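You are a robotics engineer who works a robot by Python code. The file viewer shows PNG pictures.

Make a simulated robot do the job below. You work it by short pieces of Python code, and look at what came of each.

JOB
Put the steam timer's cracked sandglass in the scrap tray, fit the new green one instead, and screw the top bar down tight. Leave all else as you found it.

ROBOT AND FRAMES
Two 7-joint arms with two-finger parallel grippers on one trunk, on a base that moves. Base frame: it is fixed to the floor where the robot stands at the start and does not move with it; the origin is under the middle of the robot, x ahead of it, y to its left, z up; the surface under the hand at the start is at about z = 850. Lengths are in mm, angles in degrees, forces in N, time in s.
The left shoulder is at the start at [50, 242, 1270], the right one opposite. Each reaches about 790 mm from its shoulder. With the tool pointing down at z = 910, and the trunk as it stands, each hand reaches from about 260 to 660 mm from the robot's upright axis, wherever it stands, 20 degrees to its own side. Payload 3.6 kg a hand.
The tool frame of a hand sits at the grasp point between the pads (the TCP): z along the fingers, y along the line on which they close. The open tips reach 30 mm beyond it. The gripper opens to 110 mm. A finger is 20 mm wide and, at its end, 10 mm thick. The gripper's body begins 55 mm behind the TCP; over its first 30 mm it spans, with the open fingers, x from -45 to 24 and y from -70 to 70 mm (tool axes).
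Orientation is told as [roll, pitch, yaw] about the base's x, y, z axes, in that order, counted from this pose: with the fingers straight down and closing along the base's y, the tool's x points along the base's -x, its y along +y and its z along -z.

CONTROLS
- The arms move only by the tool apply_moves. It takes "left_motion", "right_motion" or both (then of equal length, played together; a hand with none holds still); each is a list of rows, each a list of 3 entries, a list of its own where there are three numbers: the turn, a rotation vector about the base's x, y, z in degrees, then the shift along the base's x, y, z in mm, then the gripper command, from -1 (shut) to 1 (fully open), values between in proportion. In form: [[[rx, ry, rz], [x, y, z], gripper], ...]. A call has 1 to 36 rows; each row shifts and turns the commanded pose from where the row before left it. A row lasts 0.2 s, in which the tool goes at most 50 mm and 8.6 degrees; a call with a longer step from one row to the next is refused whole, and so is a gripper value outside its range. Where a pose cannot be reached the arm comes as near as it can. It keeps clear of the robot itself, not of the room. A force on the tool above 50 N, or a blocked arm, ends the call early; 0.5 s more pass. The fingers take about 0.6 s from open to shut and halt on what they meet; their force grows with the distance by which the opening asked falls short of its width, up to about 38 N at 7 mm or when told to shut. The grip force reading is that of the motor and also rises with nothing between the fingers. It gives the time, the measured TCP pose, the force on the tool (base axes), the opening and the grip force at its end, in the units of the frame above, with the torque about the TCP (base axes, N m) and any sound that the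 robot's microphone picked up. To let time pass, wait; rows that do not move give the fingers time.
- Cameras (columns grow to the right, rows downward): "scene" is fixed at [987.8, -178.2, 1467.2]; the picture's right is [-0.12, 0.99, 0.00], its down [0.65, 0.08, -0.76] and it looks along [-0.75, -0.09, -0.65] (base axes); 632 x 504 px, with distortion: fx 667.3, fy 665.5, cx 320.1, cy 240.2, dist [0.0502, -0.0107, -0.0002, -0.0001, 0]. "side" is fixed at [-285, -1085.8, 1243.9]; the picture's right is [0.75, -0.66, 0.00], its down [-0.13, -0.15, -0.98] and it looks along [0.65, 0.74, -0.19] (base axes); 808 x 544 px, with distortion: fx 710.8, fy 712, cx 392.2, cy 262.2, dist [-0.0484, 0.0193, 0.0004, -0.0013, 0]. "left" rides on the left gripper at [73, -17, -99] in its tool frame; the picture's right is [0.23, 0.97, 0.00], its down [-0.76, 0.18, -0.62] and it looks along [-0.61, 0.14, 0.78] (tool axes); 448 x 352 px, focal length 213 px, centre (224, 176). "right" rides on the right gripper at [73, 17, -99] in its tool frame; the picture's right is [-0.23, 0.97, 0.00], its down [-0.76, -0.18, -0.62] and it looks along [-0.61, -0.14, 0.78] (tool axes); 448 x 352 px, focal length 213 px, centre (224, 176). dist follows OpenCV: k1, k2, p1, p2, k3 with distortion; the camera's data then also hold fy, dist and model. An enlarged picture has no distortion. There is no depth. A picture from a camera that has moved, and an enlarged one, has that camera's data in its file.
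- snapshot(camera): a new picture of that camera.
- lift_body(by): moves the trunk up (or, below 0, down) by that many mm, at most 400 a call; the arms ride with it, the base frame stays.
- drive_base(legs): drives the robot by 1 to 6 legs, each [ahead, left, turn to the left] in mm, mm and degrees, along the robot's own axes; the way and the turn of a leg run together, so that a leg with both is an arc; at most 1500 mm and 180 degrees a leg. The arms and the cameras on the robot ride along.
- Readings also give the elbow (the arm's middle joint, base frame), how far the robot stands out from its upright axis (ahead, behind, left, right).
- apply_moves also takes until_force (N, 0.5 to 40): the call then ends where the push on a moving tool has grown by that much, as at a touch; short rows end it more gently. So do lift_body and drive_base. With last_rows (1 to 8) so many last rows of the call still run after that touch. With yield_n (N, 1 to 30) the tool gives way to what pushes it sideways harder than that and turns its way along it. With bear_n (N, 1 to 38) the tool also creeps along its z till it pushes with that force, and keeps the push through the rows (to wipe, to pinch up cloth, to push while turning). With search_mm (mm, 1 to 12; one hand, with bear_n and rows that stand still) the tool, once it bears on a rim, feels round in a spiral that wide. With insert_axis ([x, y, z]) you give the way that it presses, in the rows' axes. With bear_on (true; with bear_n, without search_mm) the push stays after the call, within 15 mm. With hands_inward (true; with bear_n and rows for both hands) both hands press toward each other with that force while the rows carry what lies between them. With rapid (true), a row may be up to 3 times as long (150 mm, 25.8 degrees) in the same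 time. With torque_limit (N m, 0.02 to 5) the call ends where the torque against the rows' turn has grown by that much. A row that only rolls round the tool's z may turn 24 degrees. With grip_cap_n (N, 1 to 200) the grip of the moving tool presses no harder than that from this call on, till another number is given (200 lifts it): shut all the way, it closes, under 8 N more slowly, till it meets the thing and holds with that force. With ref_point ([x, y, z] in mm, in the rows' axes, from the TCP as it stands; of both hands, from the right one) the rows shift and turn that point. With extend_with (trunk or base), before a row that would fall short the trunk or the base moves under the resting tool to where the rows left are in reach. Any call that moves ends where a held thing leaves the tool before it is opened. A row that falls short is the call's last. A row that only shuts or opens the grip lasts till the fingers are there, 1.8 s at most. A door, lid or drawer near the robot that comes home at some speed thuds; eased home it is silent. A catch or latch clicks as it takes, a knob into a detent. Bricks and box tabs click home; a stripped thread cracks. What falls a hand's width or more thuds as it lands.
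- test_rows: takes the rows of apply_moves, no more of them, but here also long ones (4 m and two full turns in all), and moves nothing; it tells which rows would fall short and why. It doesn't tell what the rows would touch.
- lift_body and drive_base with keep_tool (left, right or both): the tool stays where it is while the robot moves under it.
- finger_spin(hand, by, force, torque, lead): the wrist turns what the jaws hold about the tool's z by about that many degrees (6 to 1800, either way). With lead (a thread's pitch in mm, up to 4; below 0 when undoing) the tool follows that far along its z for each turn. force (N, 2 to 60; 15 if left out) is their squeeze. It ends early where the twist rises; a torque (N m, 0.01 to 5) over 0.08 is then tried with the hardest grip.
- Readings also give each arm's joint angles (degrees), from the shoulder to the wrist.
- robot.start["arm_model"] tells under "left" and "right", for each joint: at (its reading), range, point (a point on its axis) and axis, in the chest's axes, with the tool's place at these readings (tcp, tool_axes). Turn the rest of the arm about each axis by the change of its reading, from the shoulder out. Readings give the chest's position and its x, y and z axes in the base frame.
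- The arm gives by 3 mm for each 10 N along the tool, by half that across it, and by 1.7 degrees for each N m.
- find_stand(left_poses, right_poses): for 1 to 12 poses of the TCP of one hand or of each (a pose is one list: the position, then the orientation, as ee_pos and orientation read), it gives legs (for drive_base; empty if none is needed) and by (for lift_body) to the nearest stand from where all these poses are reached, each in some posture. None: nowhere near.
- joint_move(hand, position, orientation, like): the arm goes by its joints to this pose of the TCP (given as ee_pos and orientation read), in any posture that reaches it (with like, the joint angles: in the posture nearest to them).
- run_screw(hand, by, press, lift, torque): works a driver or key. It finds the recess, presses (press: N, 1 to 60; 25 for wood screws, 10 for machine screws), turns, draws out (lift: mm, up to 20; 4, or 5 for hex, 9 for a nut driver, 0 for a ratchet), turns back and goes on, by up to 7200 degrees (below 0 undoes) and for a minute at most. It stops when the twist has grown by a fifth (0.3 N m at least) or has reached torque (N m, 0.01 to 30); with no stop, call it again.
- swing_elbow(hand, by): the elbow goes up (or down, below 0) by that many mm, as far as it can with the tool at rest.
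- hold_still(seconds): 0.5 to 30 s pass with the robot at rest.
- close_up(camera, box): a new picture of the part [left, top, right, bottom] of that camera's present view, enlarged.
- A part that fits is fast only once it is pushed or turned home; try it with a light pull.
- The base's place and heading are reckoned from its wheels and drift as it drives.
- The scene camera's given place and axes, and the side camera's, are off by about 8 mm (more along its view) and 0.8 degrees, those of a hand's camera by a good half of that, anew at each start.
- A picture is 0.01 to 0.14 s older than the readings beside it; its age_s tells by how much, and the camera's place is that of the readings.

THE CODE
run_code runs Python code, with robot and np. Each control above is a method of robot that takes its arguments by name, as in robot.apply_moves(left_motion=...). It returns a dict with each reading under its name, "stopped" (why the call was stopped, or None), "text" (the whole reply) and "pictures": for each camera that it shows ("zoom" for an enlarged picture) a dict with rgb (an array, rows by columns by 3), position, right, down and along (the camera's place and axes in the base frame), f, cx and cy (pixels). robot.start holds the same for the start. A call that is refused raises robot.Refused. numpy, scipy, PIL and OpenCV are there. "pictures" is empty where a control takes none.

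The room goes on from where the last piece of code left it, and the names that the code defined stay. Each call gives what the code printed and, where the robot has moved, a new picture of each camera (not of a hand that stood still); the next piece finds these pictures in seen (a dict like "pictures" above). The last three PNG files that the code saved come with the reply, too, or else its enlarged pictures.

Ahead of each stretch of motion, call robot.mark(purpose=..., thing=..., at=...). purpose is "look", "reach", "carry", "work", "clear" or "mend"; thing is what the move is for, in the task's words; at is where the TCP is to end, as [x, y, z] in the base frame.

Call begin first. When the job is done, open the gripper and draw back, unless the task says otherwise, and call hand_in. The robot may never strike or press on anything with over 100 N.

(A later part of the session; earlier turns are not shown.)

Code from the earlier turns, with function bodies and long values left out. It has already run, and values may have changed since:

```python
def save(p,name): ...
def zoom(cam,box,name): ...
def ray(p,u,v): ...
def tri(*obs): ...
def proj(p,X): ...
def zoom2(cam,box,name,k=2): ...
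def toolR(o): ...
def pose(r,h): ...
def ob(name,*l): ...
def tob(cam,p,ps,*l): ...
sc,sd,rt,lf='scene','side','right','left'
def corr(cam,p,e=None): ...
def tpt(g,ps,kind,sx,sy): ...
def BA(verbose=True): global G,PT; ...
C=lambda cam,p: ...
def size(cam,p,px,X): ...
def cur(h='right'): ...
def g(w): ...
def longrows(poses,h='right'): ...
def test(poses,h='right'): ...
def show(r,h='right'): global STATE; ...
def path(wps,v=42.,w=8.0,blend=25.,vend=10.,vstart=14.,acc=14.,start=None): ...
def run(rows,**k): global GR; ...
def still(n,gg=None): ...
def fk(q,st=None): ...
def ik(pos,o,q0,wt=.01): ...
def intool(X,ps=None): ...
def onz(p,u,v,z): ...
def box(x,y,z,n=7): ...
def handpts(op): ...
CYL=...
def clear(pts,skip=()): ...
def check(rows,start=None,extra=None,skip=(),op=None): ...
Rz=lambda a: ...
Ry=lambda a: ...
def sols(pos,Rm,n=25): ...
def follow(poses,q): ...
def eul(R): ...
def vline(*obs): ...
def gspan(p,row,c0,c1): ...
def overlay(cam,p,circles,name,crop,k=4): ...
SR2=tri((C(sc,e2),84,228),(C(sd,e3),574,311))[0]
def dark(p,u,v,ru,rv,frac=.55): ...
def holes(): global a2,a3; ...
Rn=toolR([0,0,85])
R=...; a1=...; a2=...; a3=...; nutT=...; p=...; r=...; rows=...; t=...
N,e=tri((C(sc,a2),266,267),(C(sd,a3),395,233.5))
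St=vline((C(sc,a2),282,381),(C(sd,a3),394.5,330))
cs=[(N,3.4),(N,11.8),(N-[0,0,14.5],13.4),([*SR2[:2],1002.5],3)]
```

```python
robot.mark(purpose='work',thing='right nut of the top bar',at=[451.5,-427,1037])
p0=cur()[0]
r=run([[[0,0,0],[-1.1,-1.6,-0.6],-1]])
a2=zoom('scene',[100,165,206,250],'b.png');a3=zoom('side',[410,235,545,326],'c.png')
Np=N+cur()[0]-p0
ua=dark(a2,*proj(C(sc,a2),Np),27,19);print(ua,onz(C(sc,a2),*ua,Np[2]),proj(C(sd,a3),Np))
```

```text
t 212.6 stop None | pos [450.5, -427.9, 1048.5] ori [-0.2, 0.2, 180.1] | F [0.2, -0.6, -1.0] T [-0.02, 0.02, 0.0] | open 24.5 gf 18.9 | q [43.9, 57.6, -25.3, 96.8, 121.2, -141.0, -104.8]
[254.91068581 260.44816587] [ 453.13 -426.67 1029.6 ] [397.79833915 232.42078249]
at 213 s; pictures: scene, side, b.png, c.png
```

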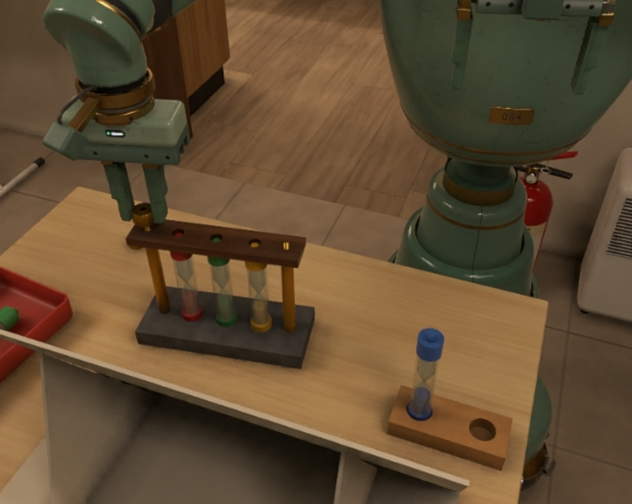

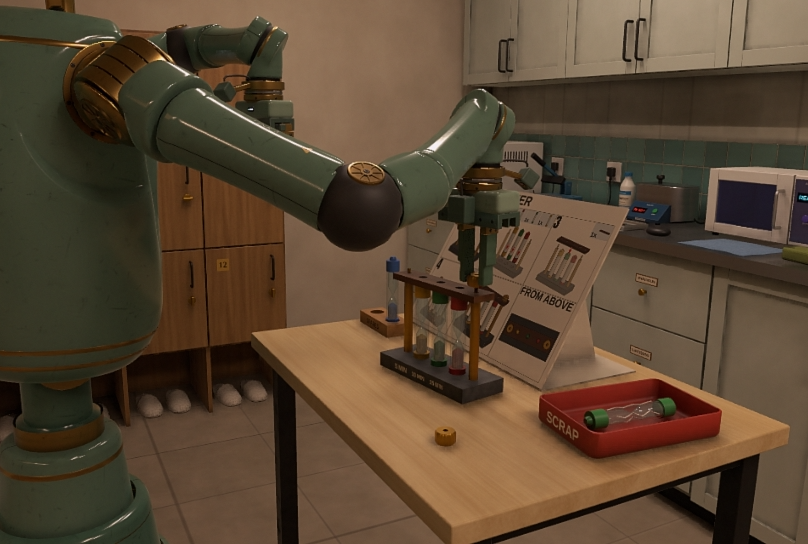

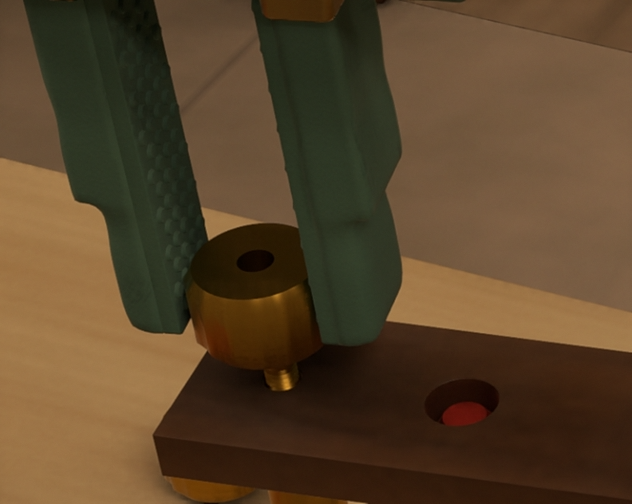

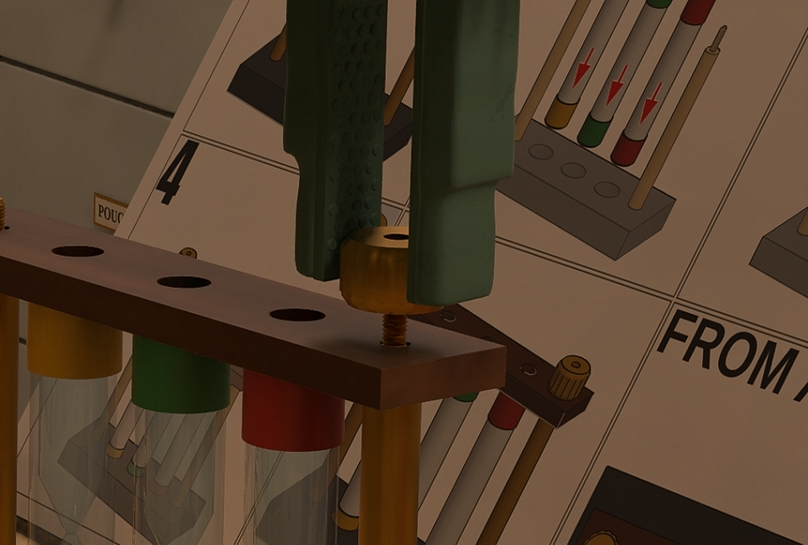

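```python
N,e=tri((C(sc,a2),255,260.5),(C(sd,a3),398.3,236.5));print(N,e)
d=np.array([452.6,-426.4])-N[:2];print(d)
if np.linalg.norm(d)<1.8:
    r=run([[[0,0,0],[d[0],d[1],-0.8],-1]]+[[[0,0,0],[0,0,-1.2],-1]]*6,until_force=4)
    a2=zoom('scene',[100,165,206,250],'b.png');a3=zoom('side',[410,235,545,326],'c.png')
```

```text
[ 452.1 -427.2 1028.7] [0.1, 0.1]
[0.5 0.8]
t 214.5 stop stopped in row 7 (right hand): the force on the tool changed by as much as was asked; the commanded pose now lies on the row's line, as far along as the tool got | pos [449.9, -425.5, 1042.6] ori [-0.1, 0.1, 180.0] | F [-1.0, -3.0, -0.5] T [-0.05, 0.04, 0.02] | open 24.6 gf 18.2 | q [43.1, 57.1, -25.1, 96.6, 120.0, -140.4, -105.4]
at 215 s; pictures: scene, right, side, b.png, c.png
```

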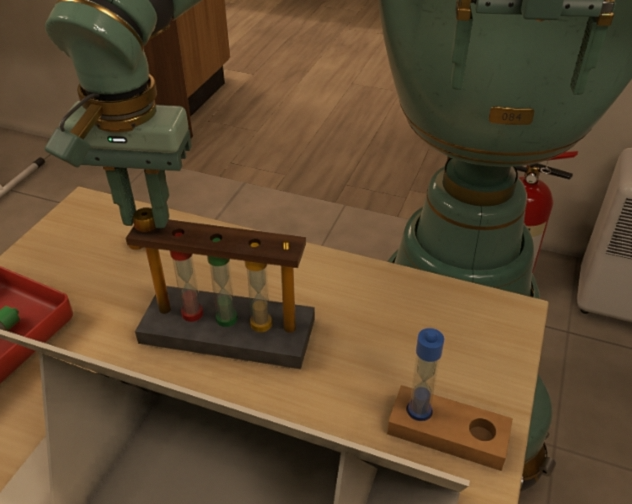

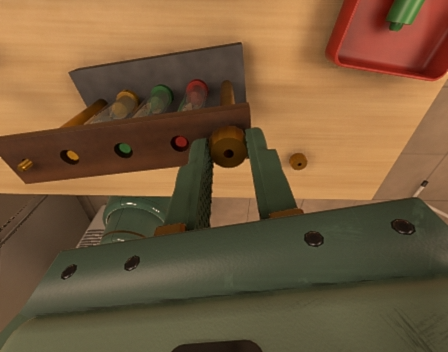

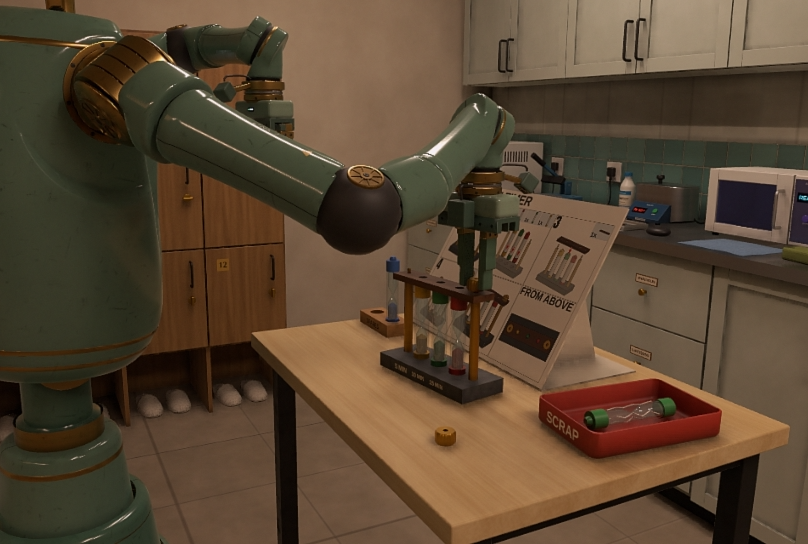

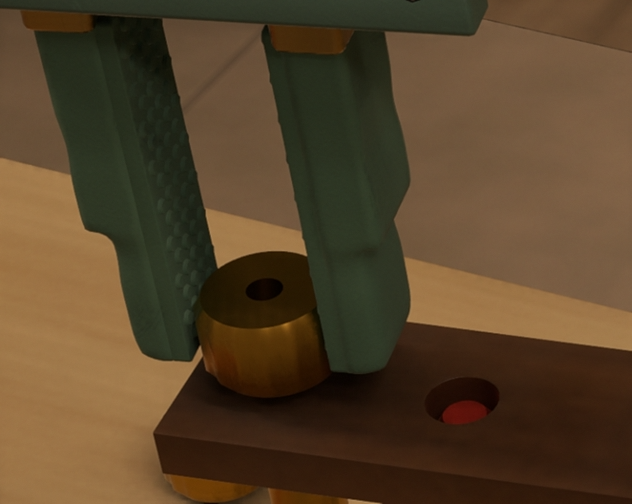

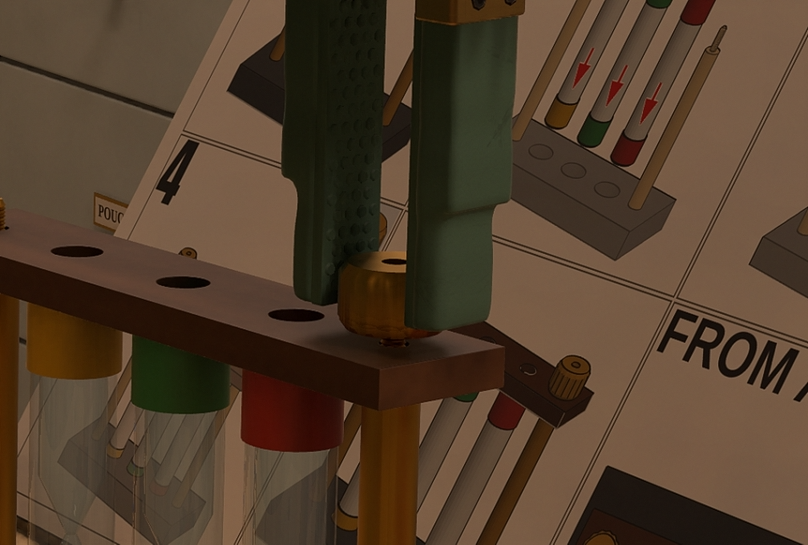

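```python
r=run([[[0,0,0],[0,-0.4,-0.9],-1]])
r=robot.finger_spin(hand='right',by=1700,force=15,torque=0.08,lead=1.0);show(r);print(r['text'][-200:])
a1=zoom2('right',[150,70,310,196],'a.png')
a2=zoom('scene',[100,165,206,250],'b.png');a3=zoom('side',[410,235,545,326],'c.png')
```

```text
t 215.0 stop None | pos [449.9, -425.5, 1042.6] ori [-0.1, 0.1, 180.0] | F [-1.5, -0.1, 1.0] T [-0.02, 0.08, 0.01] | open 24.6 gf 18.7 | q [43.0, 57.0, -25.0, 96.5, 119.9, -140.4, -105.6]
t 275.1 stop the twist at the wrist rose to the torque asked for | pos [452.3, -426.6, 1038.0] ori [-0.1, -0.3, 59.0] | F [0.5, 0.2, 0.8] T [0.03, 0.01, 0.0] | open 38.5 gf 0.0 | q [62.8, 67.6, -56.8, 96.1, 117.3, -115.6, 4.0]
[30.3, -1.7, 1272.5]
chest axes: [[0.9967, 0.0, -0.0815], [0.0, 1.0, 0.0003], [0.0815, -0.0003, 0.9967]]
fingers rolled: 1429.0
strokes: 10
stopped: the twist at the wrist rose to the torque asked for
at 275 s; pictures: scene, right, side, a.png, b.png, c.png
```

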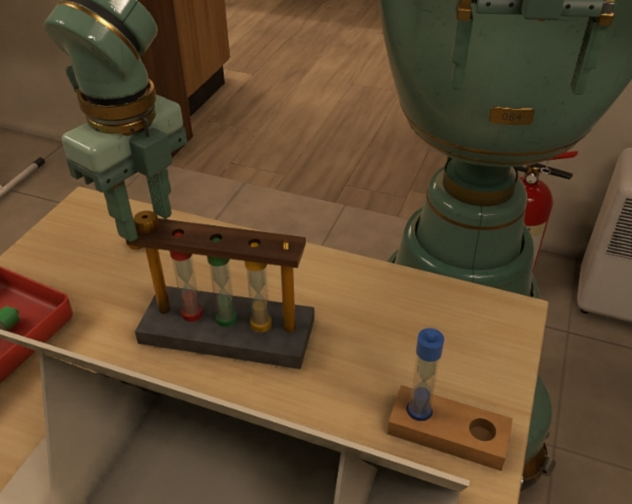

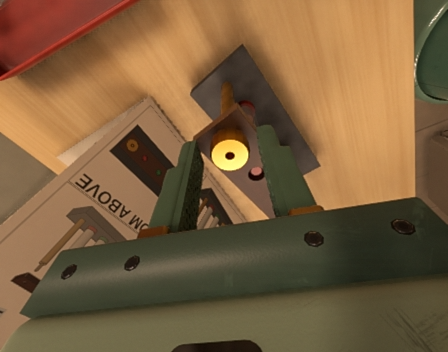

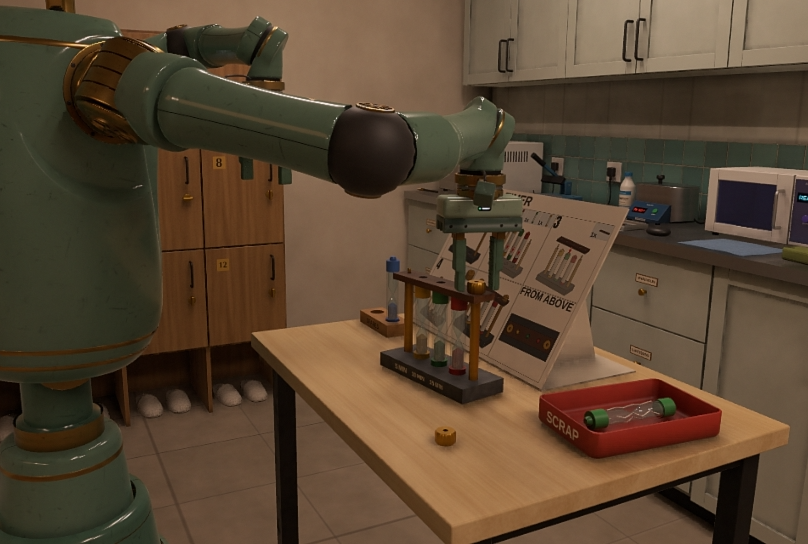

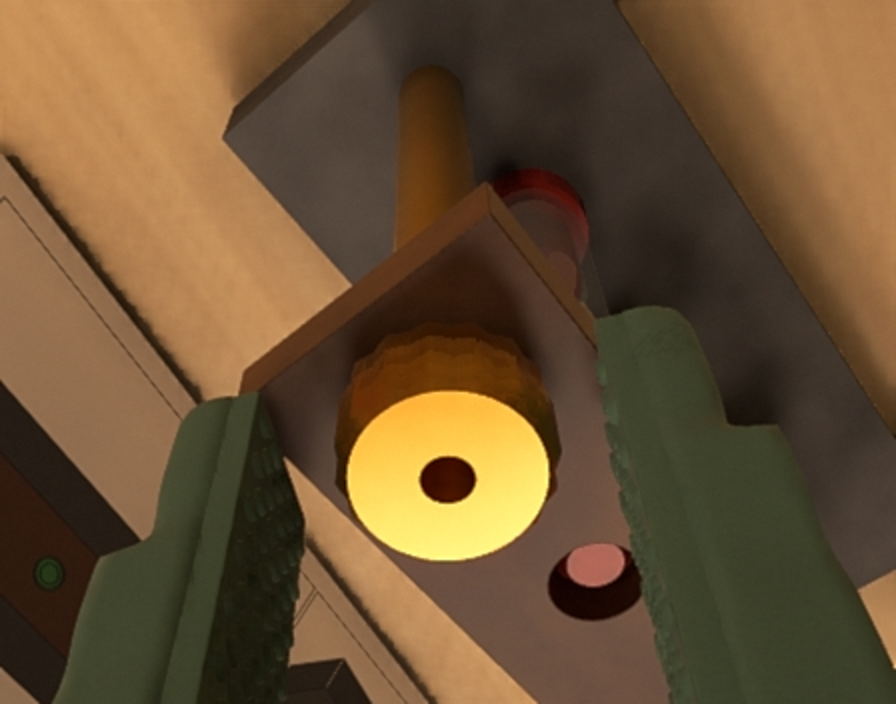

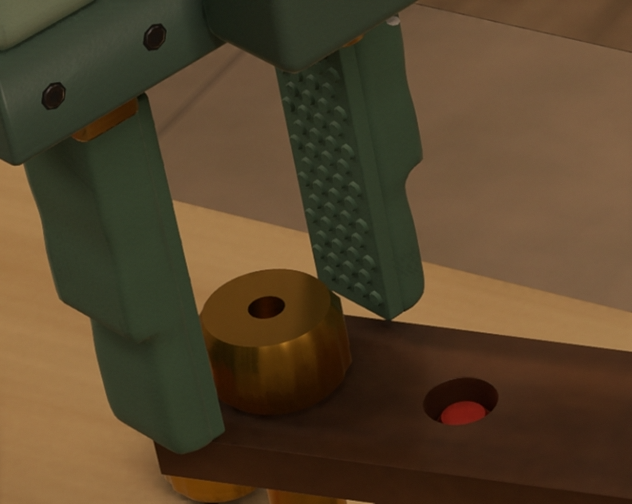

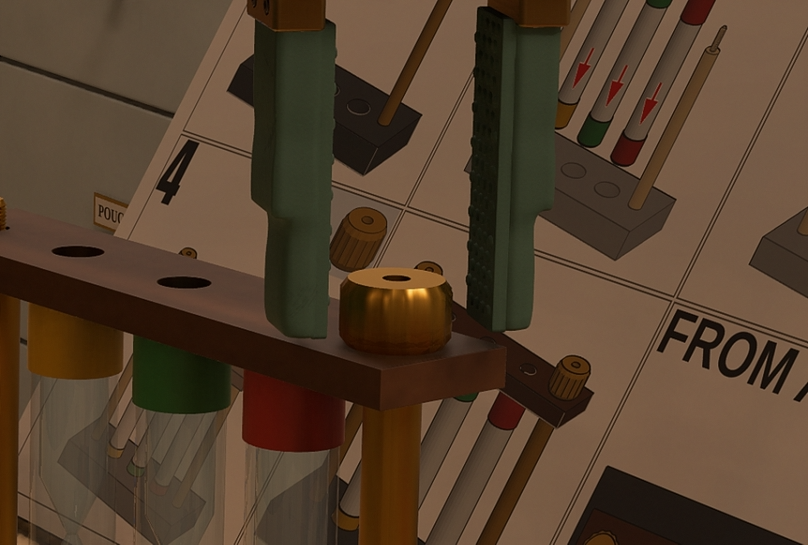

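```python
robot.mark(purpose='work',thing='right nut of the top bar',at=[452.3,-426.6,1036])
r=run([[[0,0,0],[0,0,-1.8],g(33)]]+still(3,-1),grip_cap_n=200)
def barL():
    z=zoom('scene',[120,170,315,290],'b.png');return z
r=run([[[0,0,-1.5],[0,0,0],-1]]*7,torque_limit=0.35)
z=barL()
```

```text
t 276.2 stop None | pos [452.0, -426.4, 1037.7] ori [-0.1, -0.3, 59.1] | F [-2.8, 1.3, 2.6] T [-0.01, -0.05, 0.03] | open 24.8 gf 37.4 | q [62.7, 67.6, -56.7, 96.0, 117.1, -115.4, 3.8]
t 279.0 stop None | pos [451.9, -426.4, 1037.7] ori [-0.1, -0.3, 49.3] | F [-1.2, 0.0, 4.1] T [0.12, 0.1, 0.32] | open 24.8 gf 38.4 | q [63.5, 67.8, -57.8, 96.1, 117.1, -114.9, 13.5]
at 279 s; pictures: scene, right, side, b.png
```

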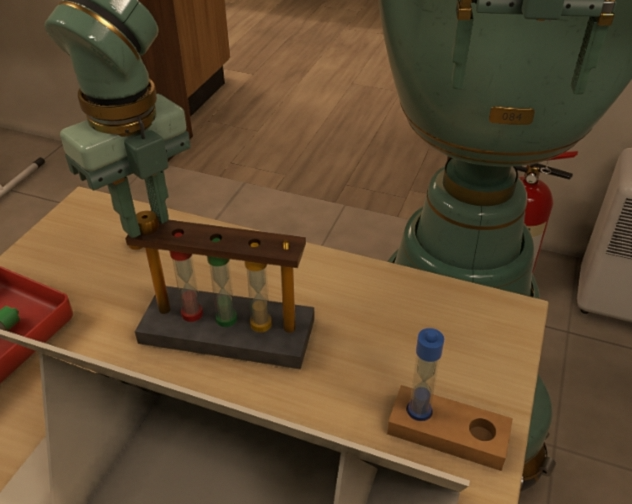

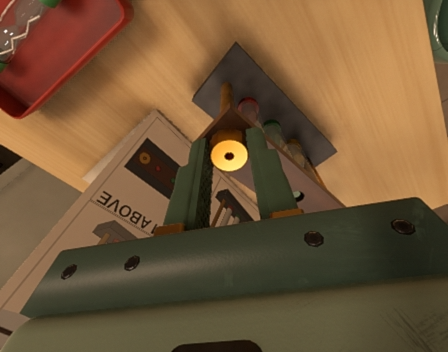

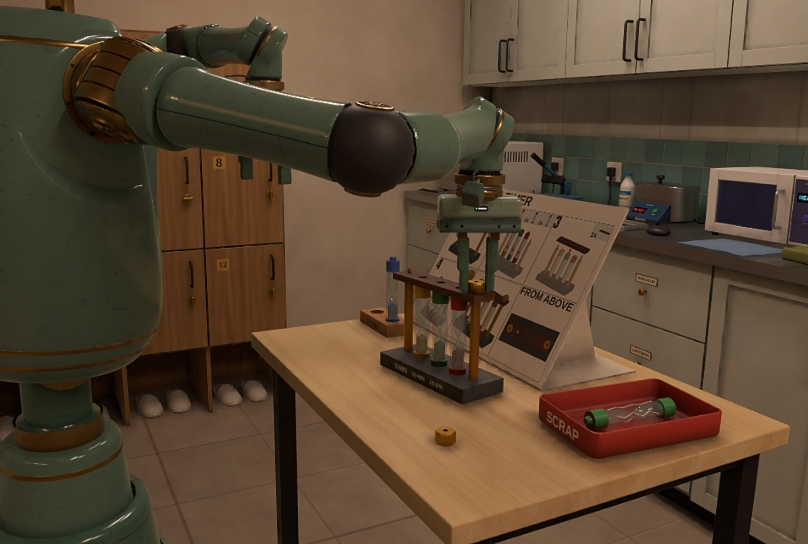

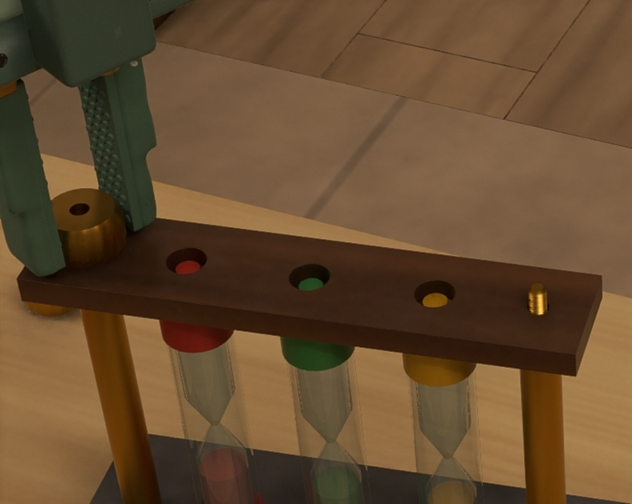

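```python
r=run([[[0,0,-1.5],[0,0,0],-1]]*5,torque_limit=0.2)
z=barL();print(r['text'][-250:])
```

```text
t 280.7 stop None | pos [452.1, -426.1, 1037.6] ori [-0.1, -0.2, 41.8] | F [3.3, -0.1, 1.0] T [0.03, -0.02, 0.35] | open 25.3 gf 37.3 | q [64.2, 67.9, -58.7, 96.1, 117.2, -114.6, 20.8]
unk travel left (down, up): [-387.0, 376.0]
robot x, y, heading: [0.4, -2.9, 0.1]
stands out: [509.0, 270.0, 308.0, 591.0]
chest position: [30.2, -1.4, 1272.5]
chest axes: [[0.9967, 0.0001, -0.0814], [-0.0001, 1.0, 0.0001], [0.0814, -0.0001, 0.9967]]
at 281 s; pictures: scene, right, side, b.png
```

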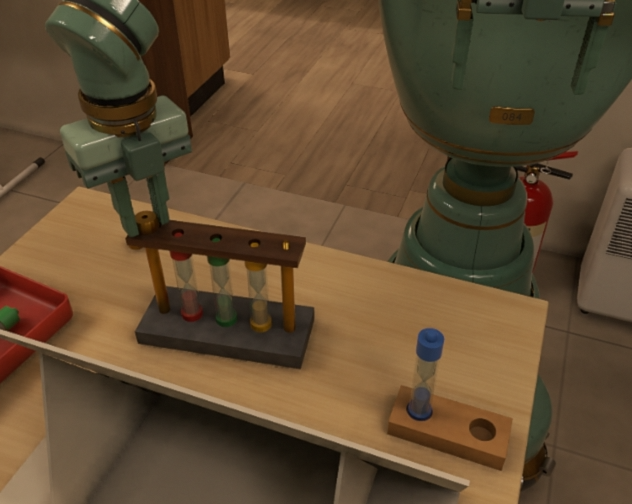

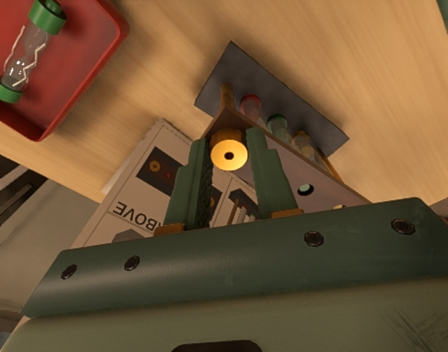

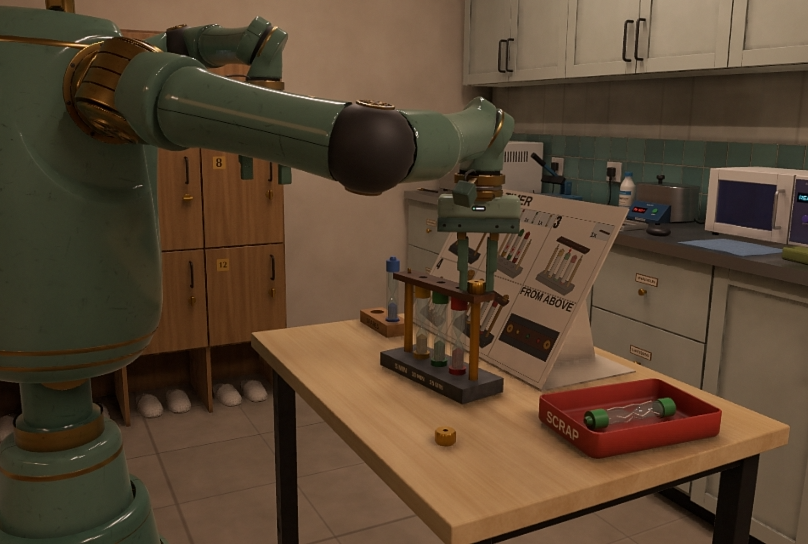

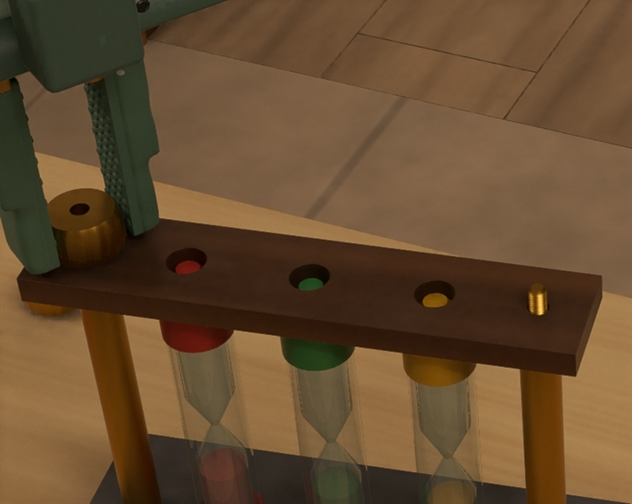

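```python
pre3=a3
p,R=cur()
robot.mark(purpose='clear',thing='right nut of the top bar',at=[float(x) for x in p])
r=run(still(1,g(42)))
CYL['nR']=(452.6,-426.4,13.5,1019)
robot.mark(purpose='reach',thing='left nut of the top bar',at=[311,-510.5,884])
p,R=cur()
rows=path([([p[0],p[1],1078],R,None),([335,-497,1050],[0,0,80],None),([311,-510.5,975],[0,0,100],None),([311,-510.5,886],[0,0,110],None)],blend=18,vend=7);print(len(rows));check(rows[1:],(p+rows[0][1],R))
t=robot.test_rows(right_motion=rows);print(t['text'])
if t['text'].startswith('every'):
    r=run(rows)
    a1=zoom2('right',[150,70,310,196],'a.png')
    m2=zoom('scene',[230,185,336,270],'b.png');m3=zoom('side',[365,215,500,306],'c.png')
    uv=dark(a1,*proj(C(rt,a1),[311,-510.5,866]),55,50);X=onz(C(rt,a1),*uv,866);print(uv,X,intool(X))
```

```text
t 281.3 stop None | pos [452.9, -427.0, 1036.4] ori [0.0, -0.1, 41.3] | F [-0.2, 0.9, -0.7] T [0.01, 0.0, 0.01] | open 41.7 gf 0.1 | q [64.1, 67.9, -58.8, 96.0, 117.1, -114.6, 21.2]
13
{'studR': 21.6, 'red': 28.1, 'nR': 11.2, 'nL': 6.8, 'bar0': 24.7, 'bar1': 24.7, 'bar2': 24.7, 'bar3': 26.4, 'bar4': 36.8, 'table': 6.0}
every row is in reach
t 284.4 stop None | pos [310.4, -511.2, 885.1] ori [-0.1, -0.1, 109.7] | F [0.3, 0.4, 0.5] T [-0.02, 0.01, 0.0] | open 41.7 gf 0.1 | q [41.7, 87.8, -73.4, 101.7, 97.1, -64.2, -75.5]
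[455.11690141 475.62065728] [ 310.97 -511.16  866.  ] [ 0.19 -0.52 19.1 ]
at 284 s; pictures: scene, right, side, a.png, b.png, c.png
```

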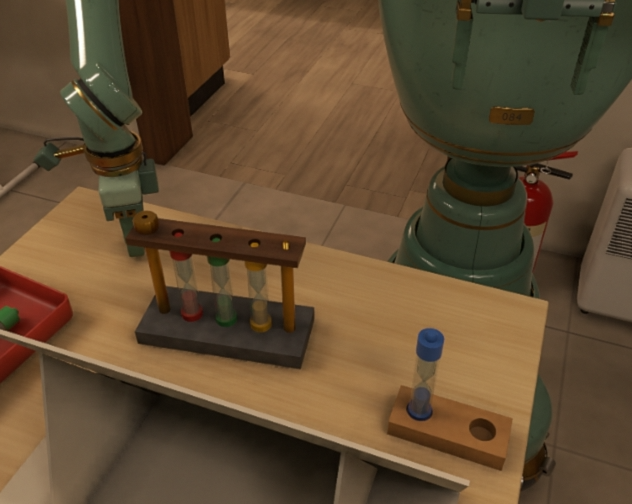

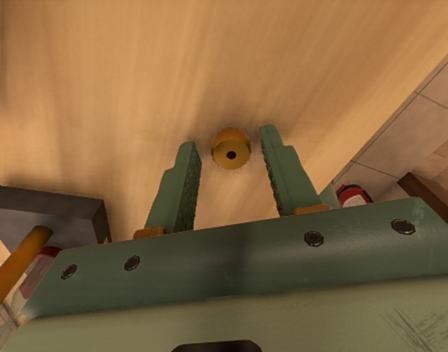

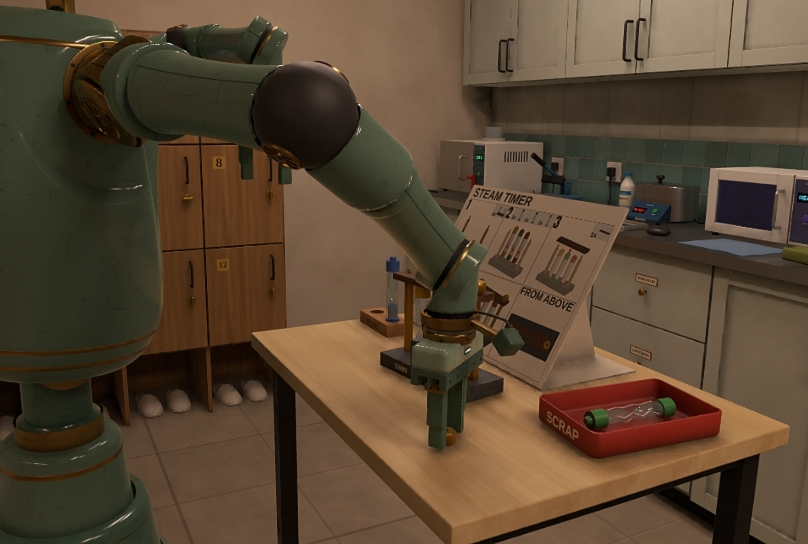

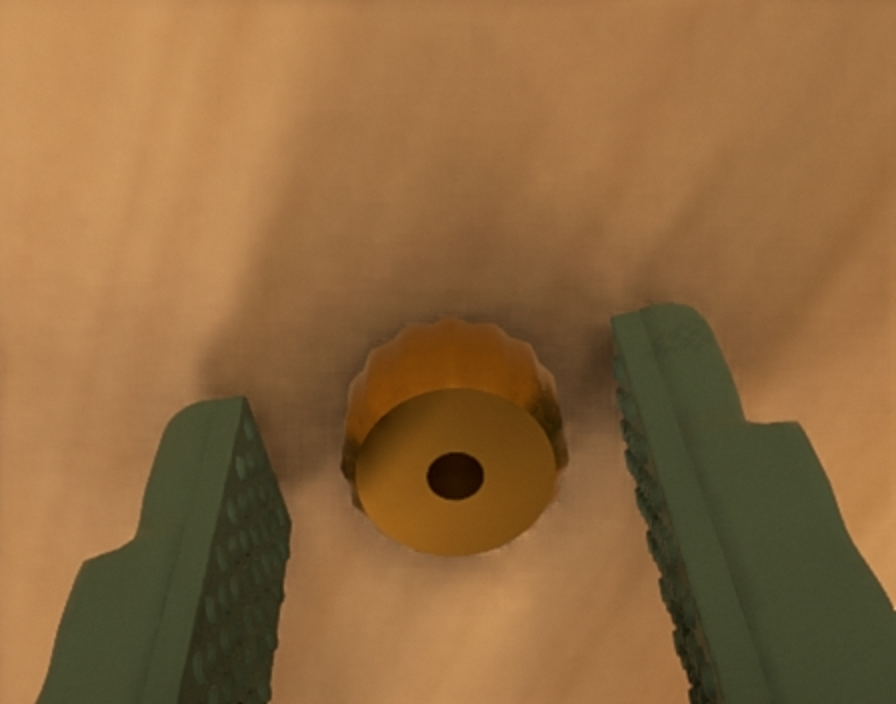

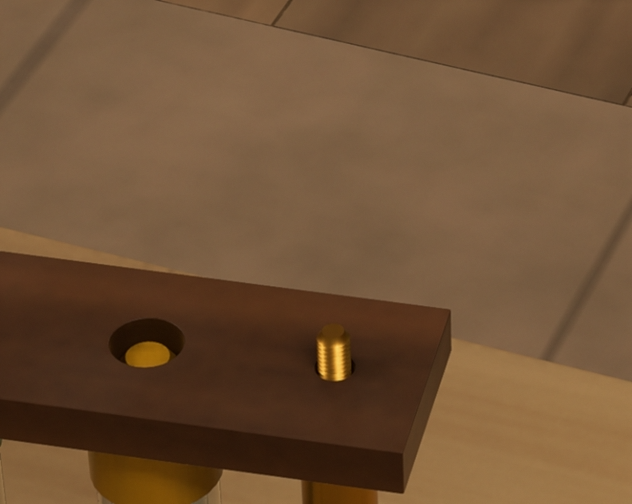

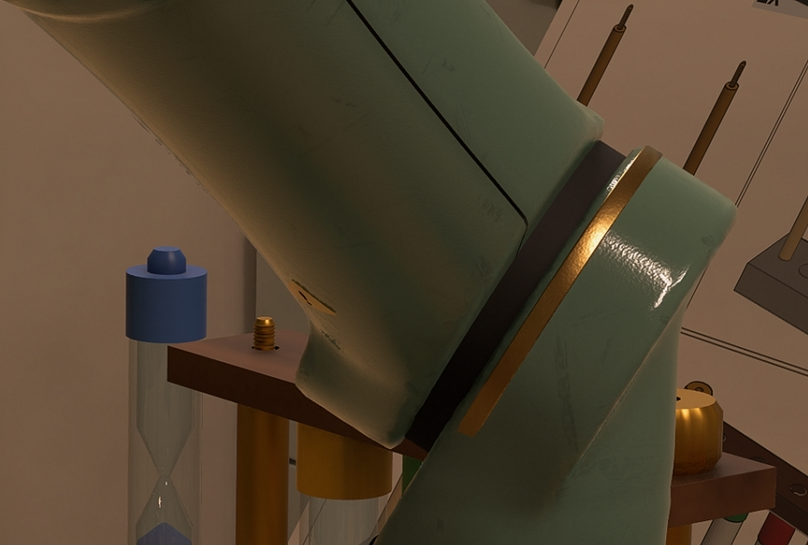

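```python
SL3,e=tri((C(sc,m2),334,329),(C(sd,m3),264,318));print(SL3,e)
p,R=cur()
r=run([[[0,0,0],(R[:,1]*0.9+[0,0,-1.3]).tolist(),g(34)]]+still(2,-1),grip_cap_n=18)
if 23<r['right_opening']<28:
    p,R=cur();top=np.array([SL3[0],SL3[1],1047.5])
    robot.mark(purpose='carry',thing='left nut of the top bar',at=[float(SL3[0]),float(SL3[1]),1041])
    rows=path([([p[0],p[1]+3,935],R,None),([365,-400,1068],[0,0,150],None),([top[0],top[1],1074],[0,0,200],None),(top,[0,0,205],None)],blend=18,vstart=10,vend=5,acc=12);print(len(rows))
    check(rows,None,nutT,('nL',),26)
    t=robot.test_rows(right_motion=rows);print(t['text'])
    if t['text'].startswith('every'):
        r=run(rows)
        a1=zoom2('right',[150,70,310,196],'a.png')
        a2=zoom('scene',[230,185,336,270],'b.png');a3=zoom('side',[365,215,500,306],'c.png')
```

```text
[ 466.5 -271.2 1011. ] [0.2, 0.2]
t 285.8 stop None | pos [311.1, -511.0, 883.7] ori [-0.1, -0.1, 109.7] | F [-0.6, 0.3, 2.2] T [0.01, -0.01, 0.02] | open 25.8 gf 15.2 | q [41.5, 87.7, -73.4, 101.6, 97.2, -64.2, -75.6]
17
{'studL': 2.5, 'yel': 14.5, 'grn': 39.5, 'bar2': 40.0, 'bar3': 35.6, 'bar4': 29.2, 'bar5': 15.5, 'bar6': 10.5, 'bar7': 10.5, 'bar8': 10.5, 'table': 2.8}
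every row is in reach
t 289.6 stop None | pos [466.1, -269.5, 1048.8] ori [-0.1, 0.0, -154.8] | F [-0.6, 1.2, -0.3] T [0.0, -0.03, -0.02] | open 25.8 gf 15.2 | q [66.4, 48.6, -58.0, 103.3, 121.4, -130.3, -110.4]
at 290 s; pictures: scene, right, side, a.png, b.png, c.png
```

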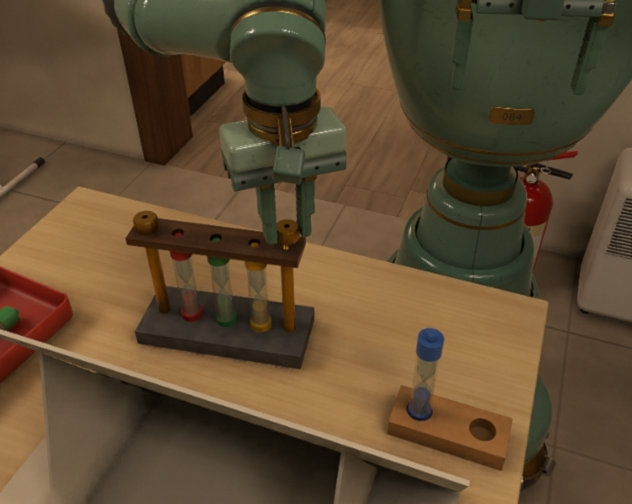

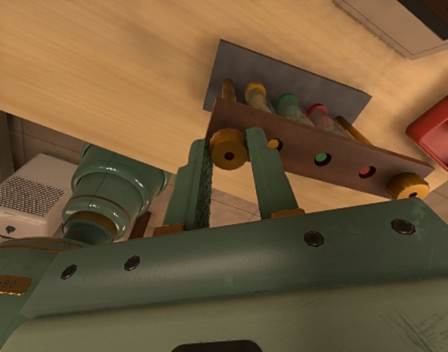

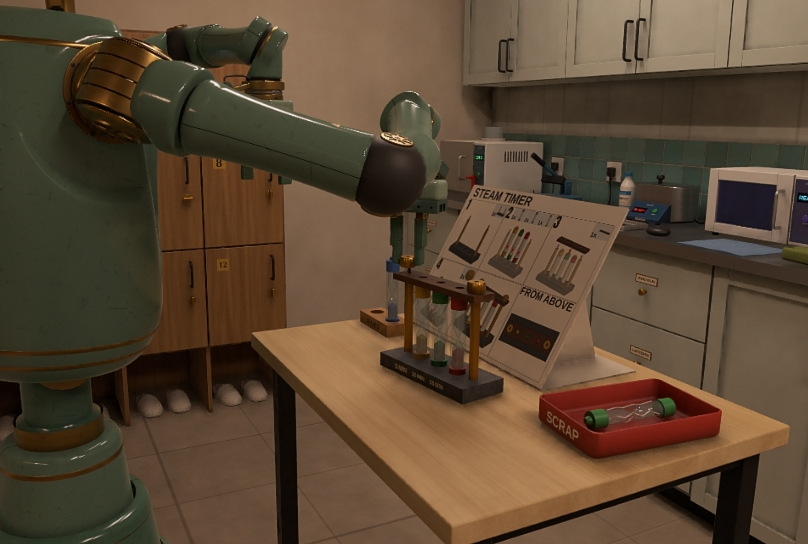

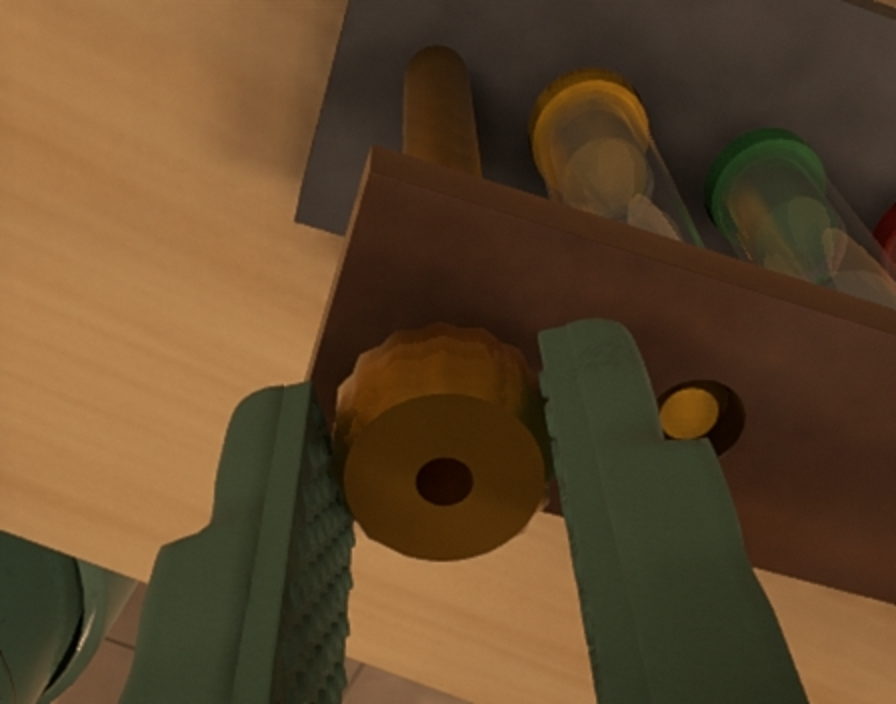

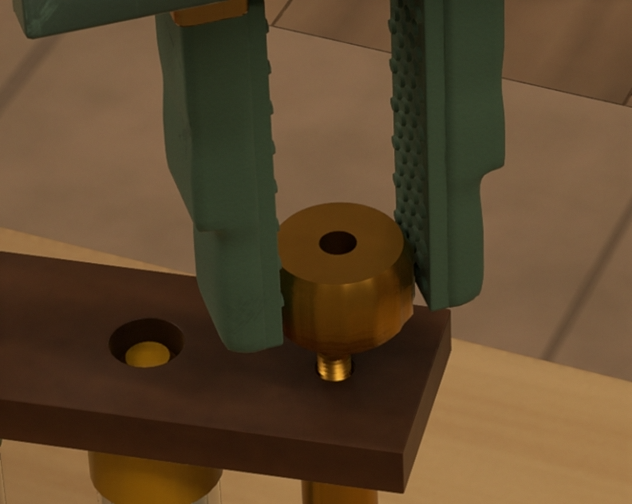

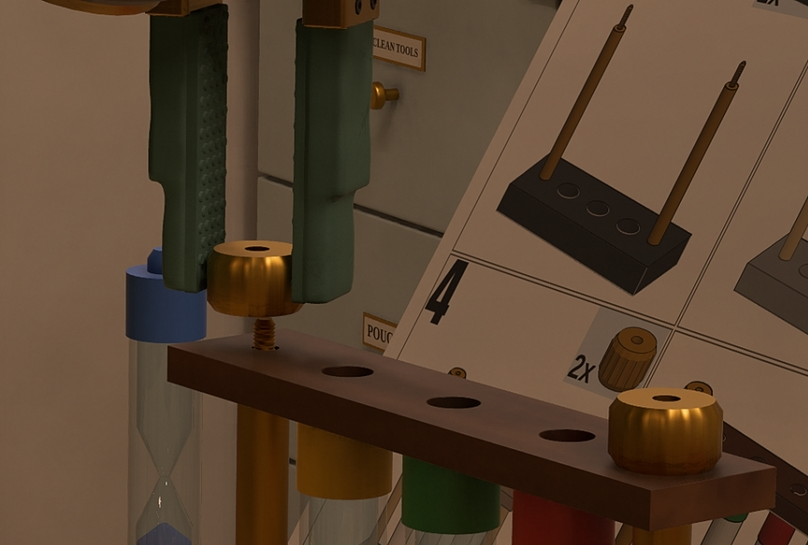

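```python
N,e=tri((C(sc,a2),338,242.5),(C(sd,a3),257,248.5));print(N,e,intool(N))
d=SL3[:2]-N[:2];print(d)
if np.linalg.norm(d)<3:
    robot.mark(purpose='work',thing='left nut of the top bar',at=[float(SL3[0]),float(SL3[1]),1037])
    r=run([[[0,0,0],[d[0]*.85,d[1]*.85,-0.6],-1]]+[[[0,0,0],[0,0,-1.2],-1]]*7,until_force=4)
    a2=zoom('scene',[230,185,336,270],'b.png');a3=zoom('side',[365,215,500,306],'c.png')
```

```text
[ 464.8 -270.1 1029.7] [0.2, 0.2] [-1.43  0.02 19.1 ]
[ 1.7 -1.1]
t 291.9 stop stopped in row 8 (right hand): the force on the tool changed by as much as was asked; the commanded pose now lies on the row's line, as far along as the tool got | pos [466.4, -271.2, 1041.4] ori [-0.1, 0.0, -154.8] | F [2.1, 1.0, -0.2] T [-0.02, -0.02, 0.02] | open 25.5 gf 15.2 | q [65.2, 48.5, -57.6, 102.9, 119.9, -129.4, -111.4]
at 292 s; pictures: scene, right, side, b.png, c.png
```

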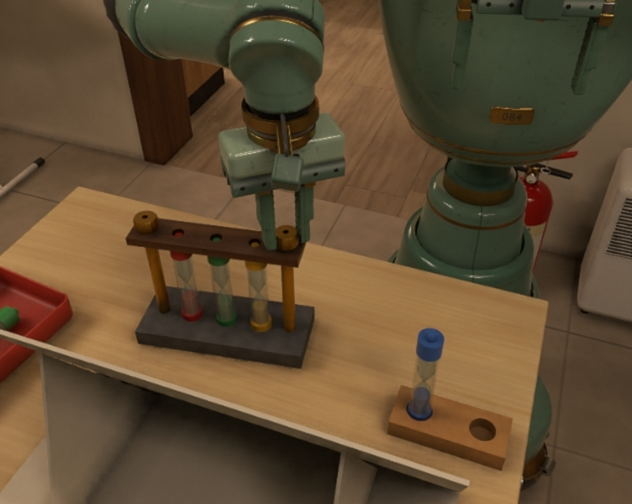

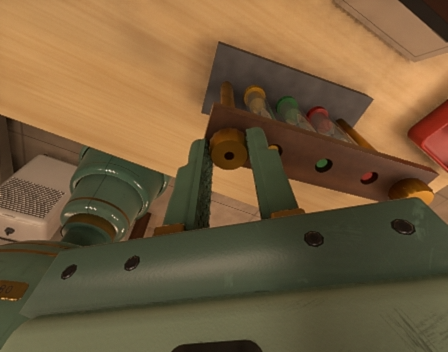

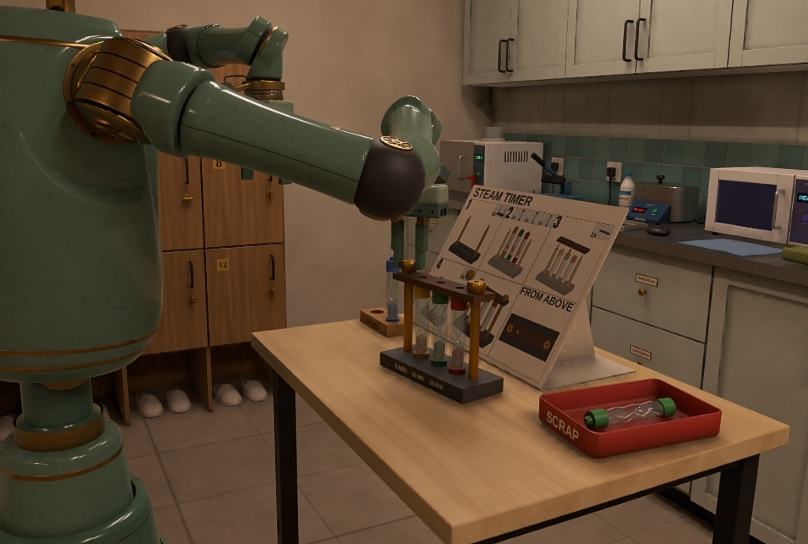

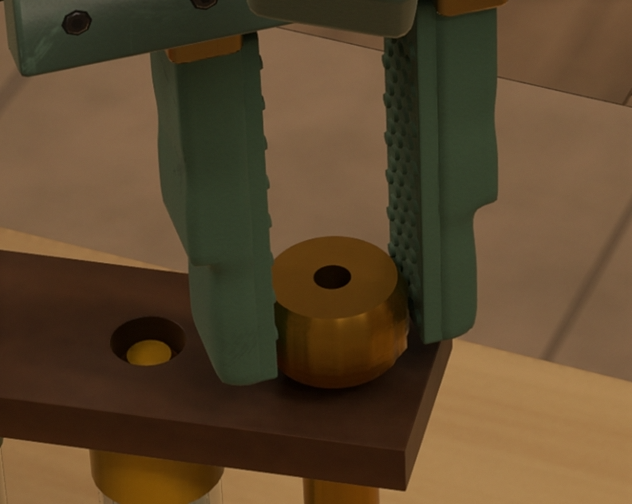

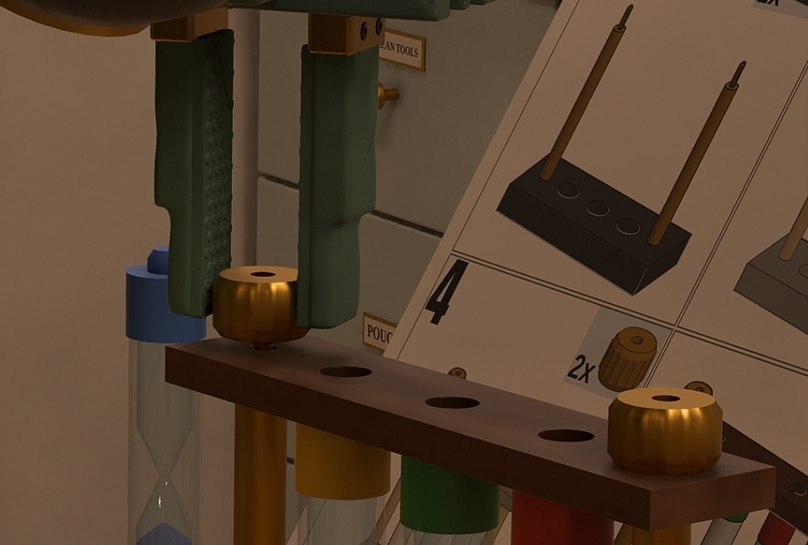

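```python
r=run([[[0,0,0],[0.3,0,-0.9],-1]])
r=robot.finger_spin(hand='right',by=1700,force=15,torque=0.08,lead=1.0);show(r);print(r['text'][-200:])
a1=zoom2('right',[150,70,310,196],'a.png')
a2=zoom('scene',[230,185,336,270],'b.png');a3=zoom('side',[365,215,500,306],'c.png')
```

```text
t 292.3 stop None | pos [466.4, -271.2, 1041.4] ori [-0.1, 0.1, -154.8] | F [1.3, 0.7, 0.5] T [0.0, -0.01, 0.01] | open 25.4 gf 18.2 | q [65.2, 48.4, -57.5, 102.9, 119.8, -129.4, -111.5]
t 349.7 stop the twist at the wrist rose to the torque asked for | pos [467.7, -271.6, 1036.4] ori [0.5, -0.4, 87.9] | F [-0.8, 1.2, -0.3] T [0.03, 0.0, -0.04] | open 39.8 gf 0.0 | q [80.2, 52.3, -78.9, 102.2, 118.5, -111.9, -2.2]
[30.5, -1.6, 1272.6]
chest axes: [[0.9967, 0.0, -0.0816], [0.0, 1.0, 0.0003], [0.0816, -0.0003, 0.9967]]
fingers rolled: 1426.0
strokes: 10
stopped: the twist at the wrist rose to the torque asked for
at 350 s; pictures: scene, right, side, a.png, b.png, c.png
```

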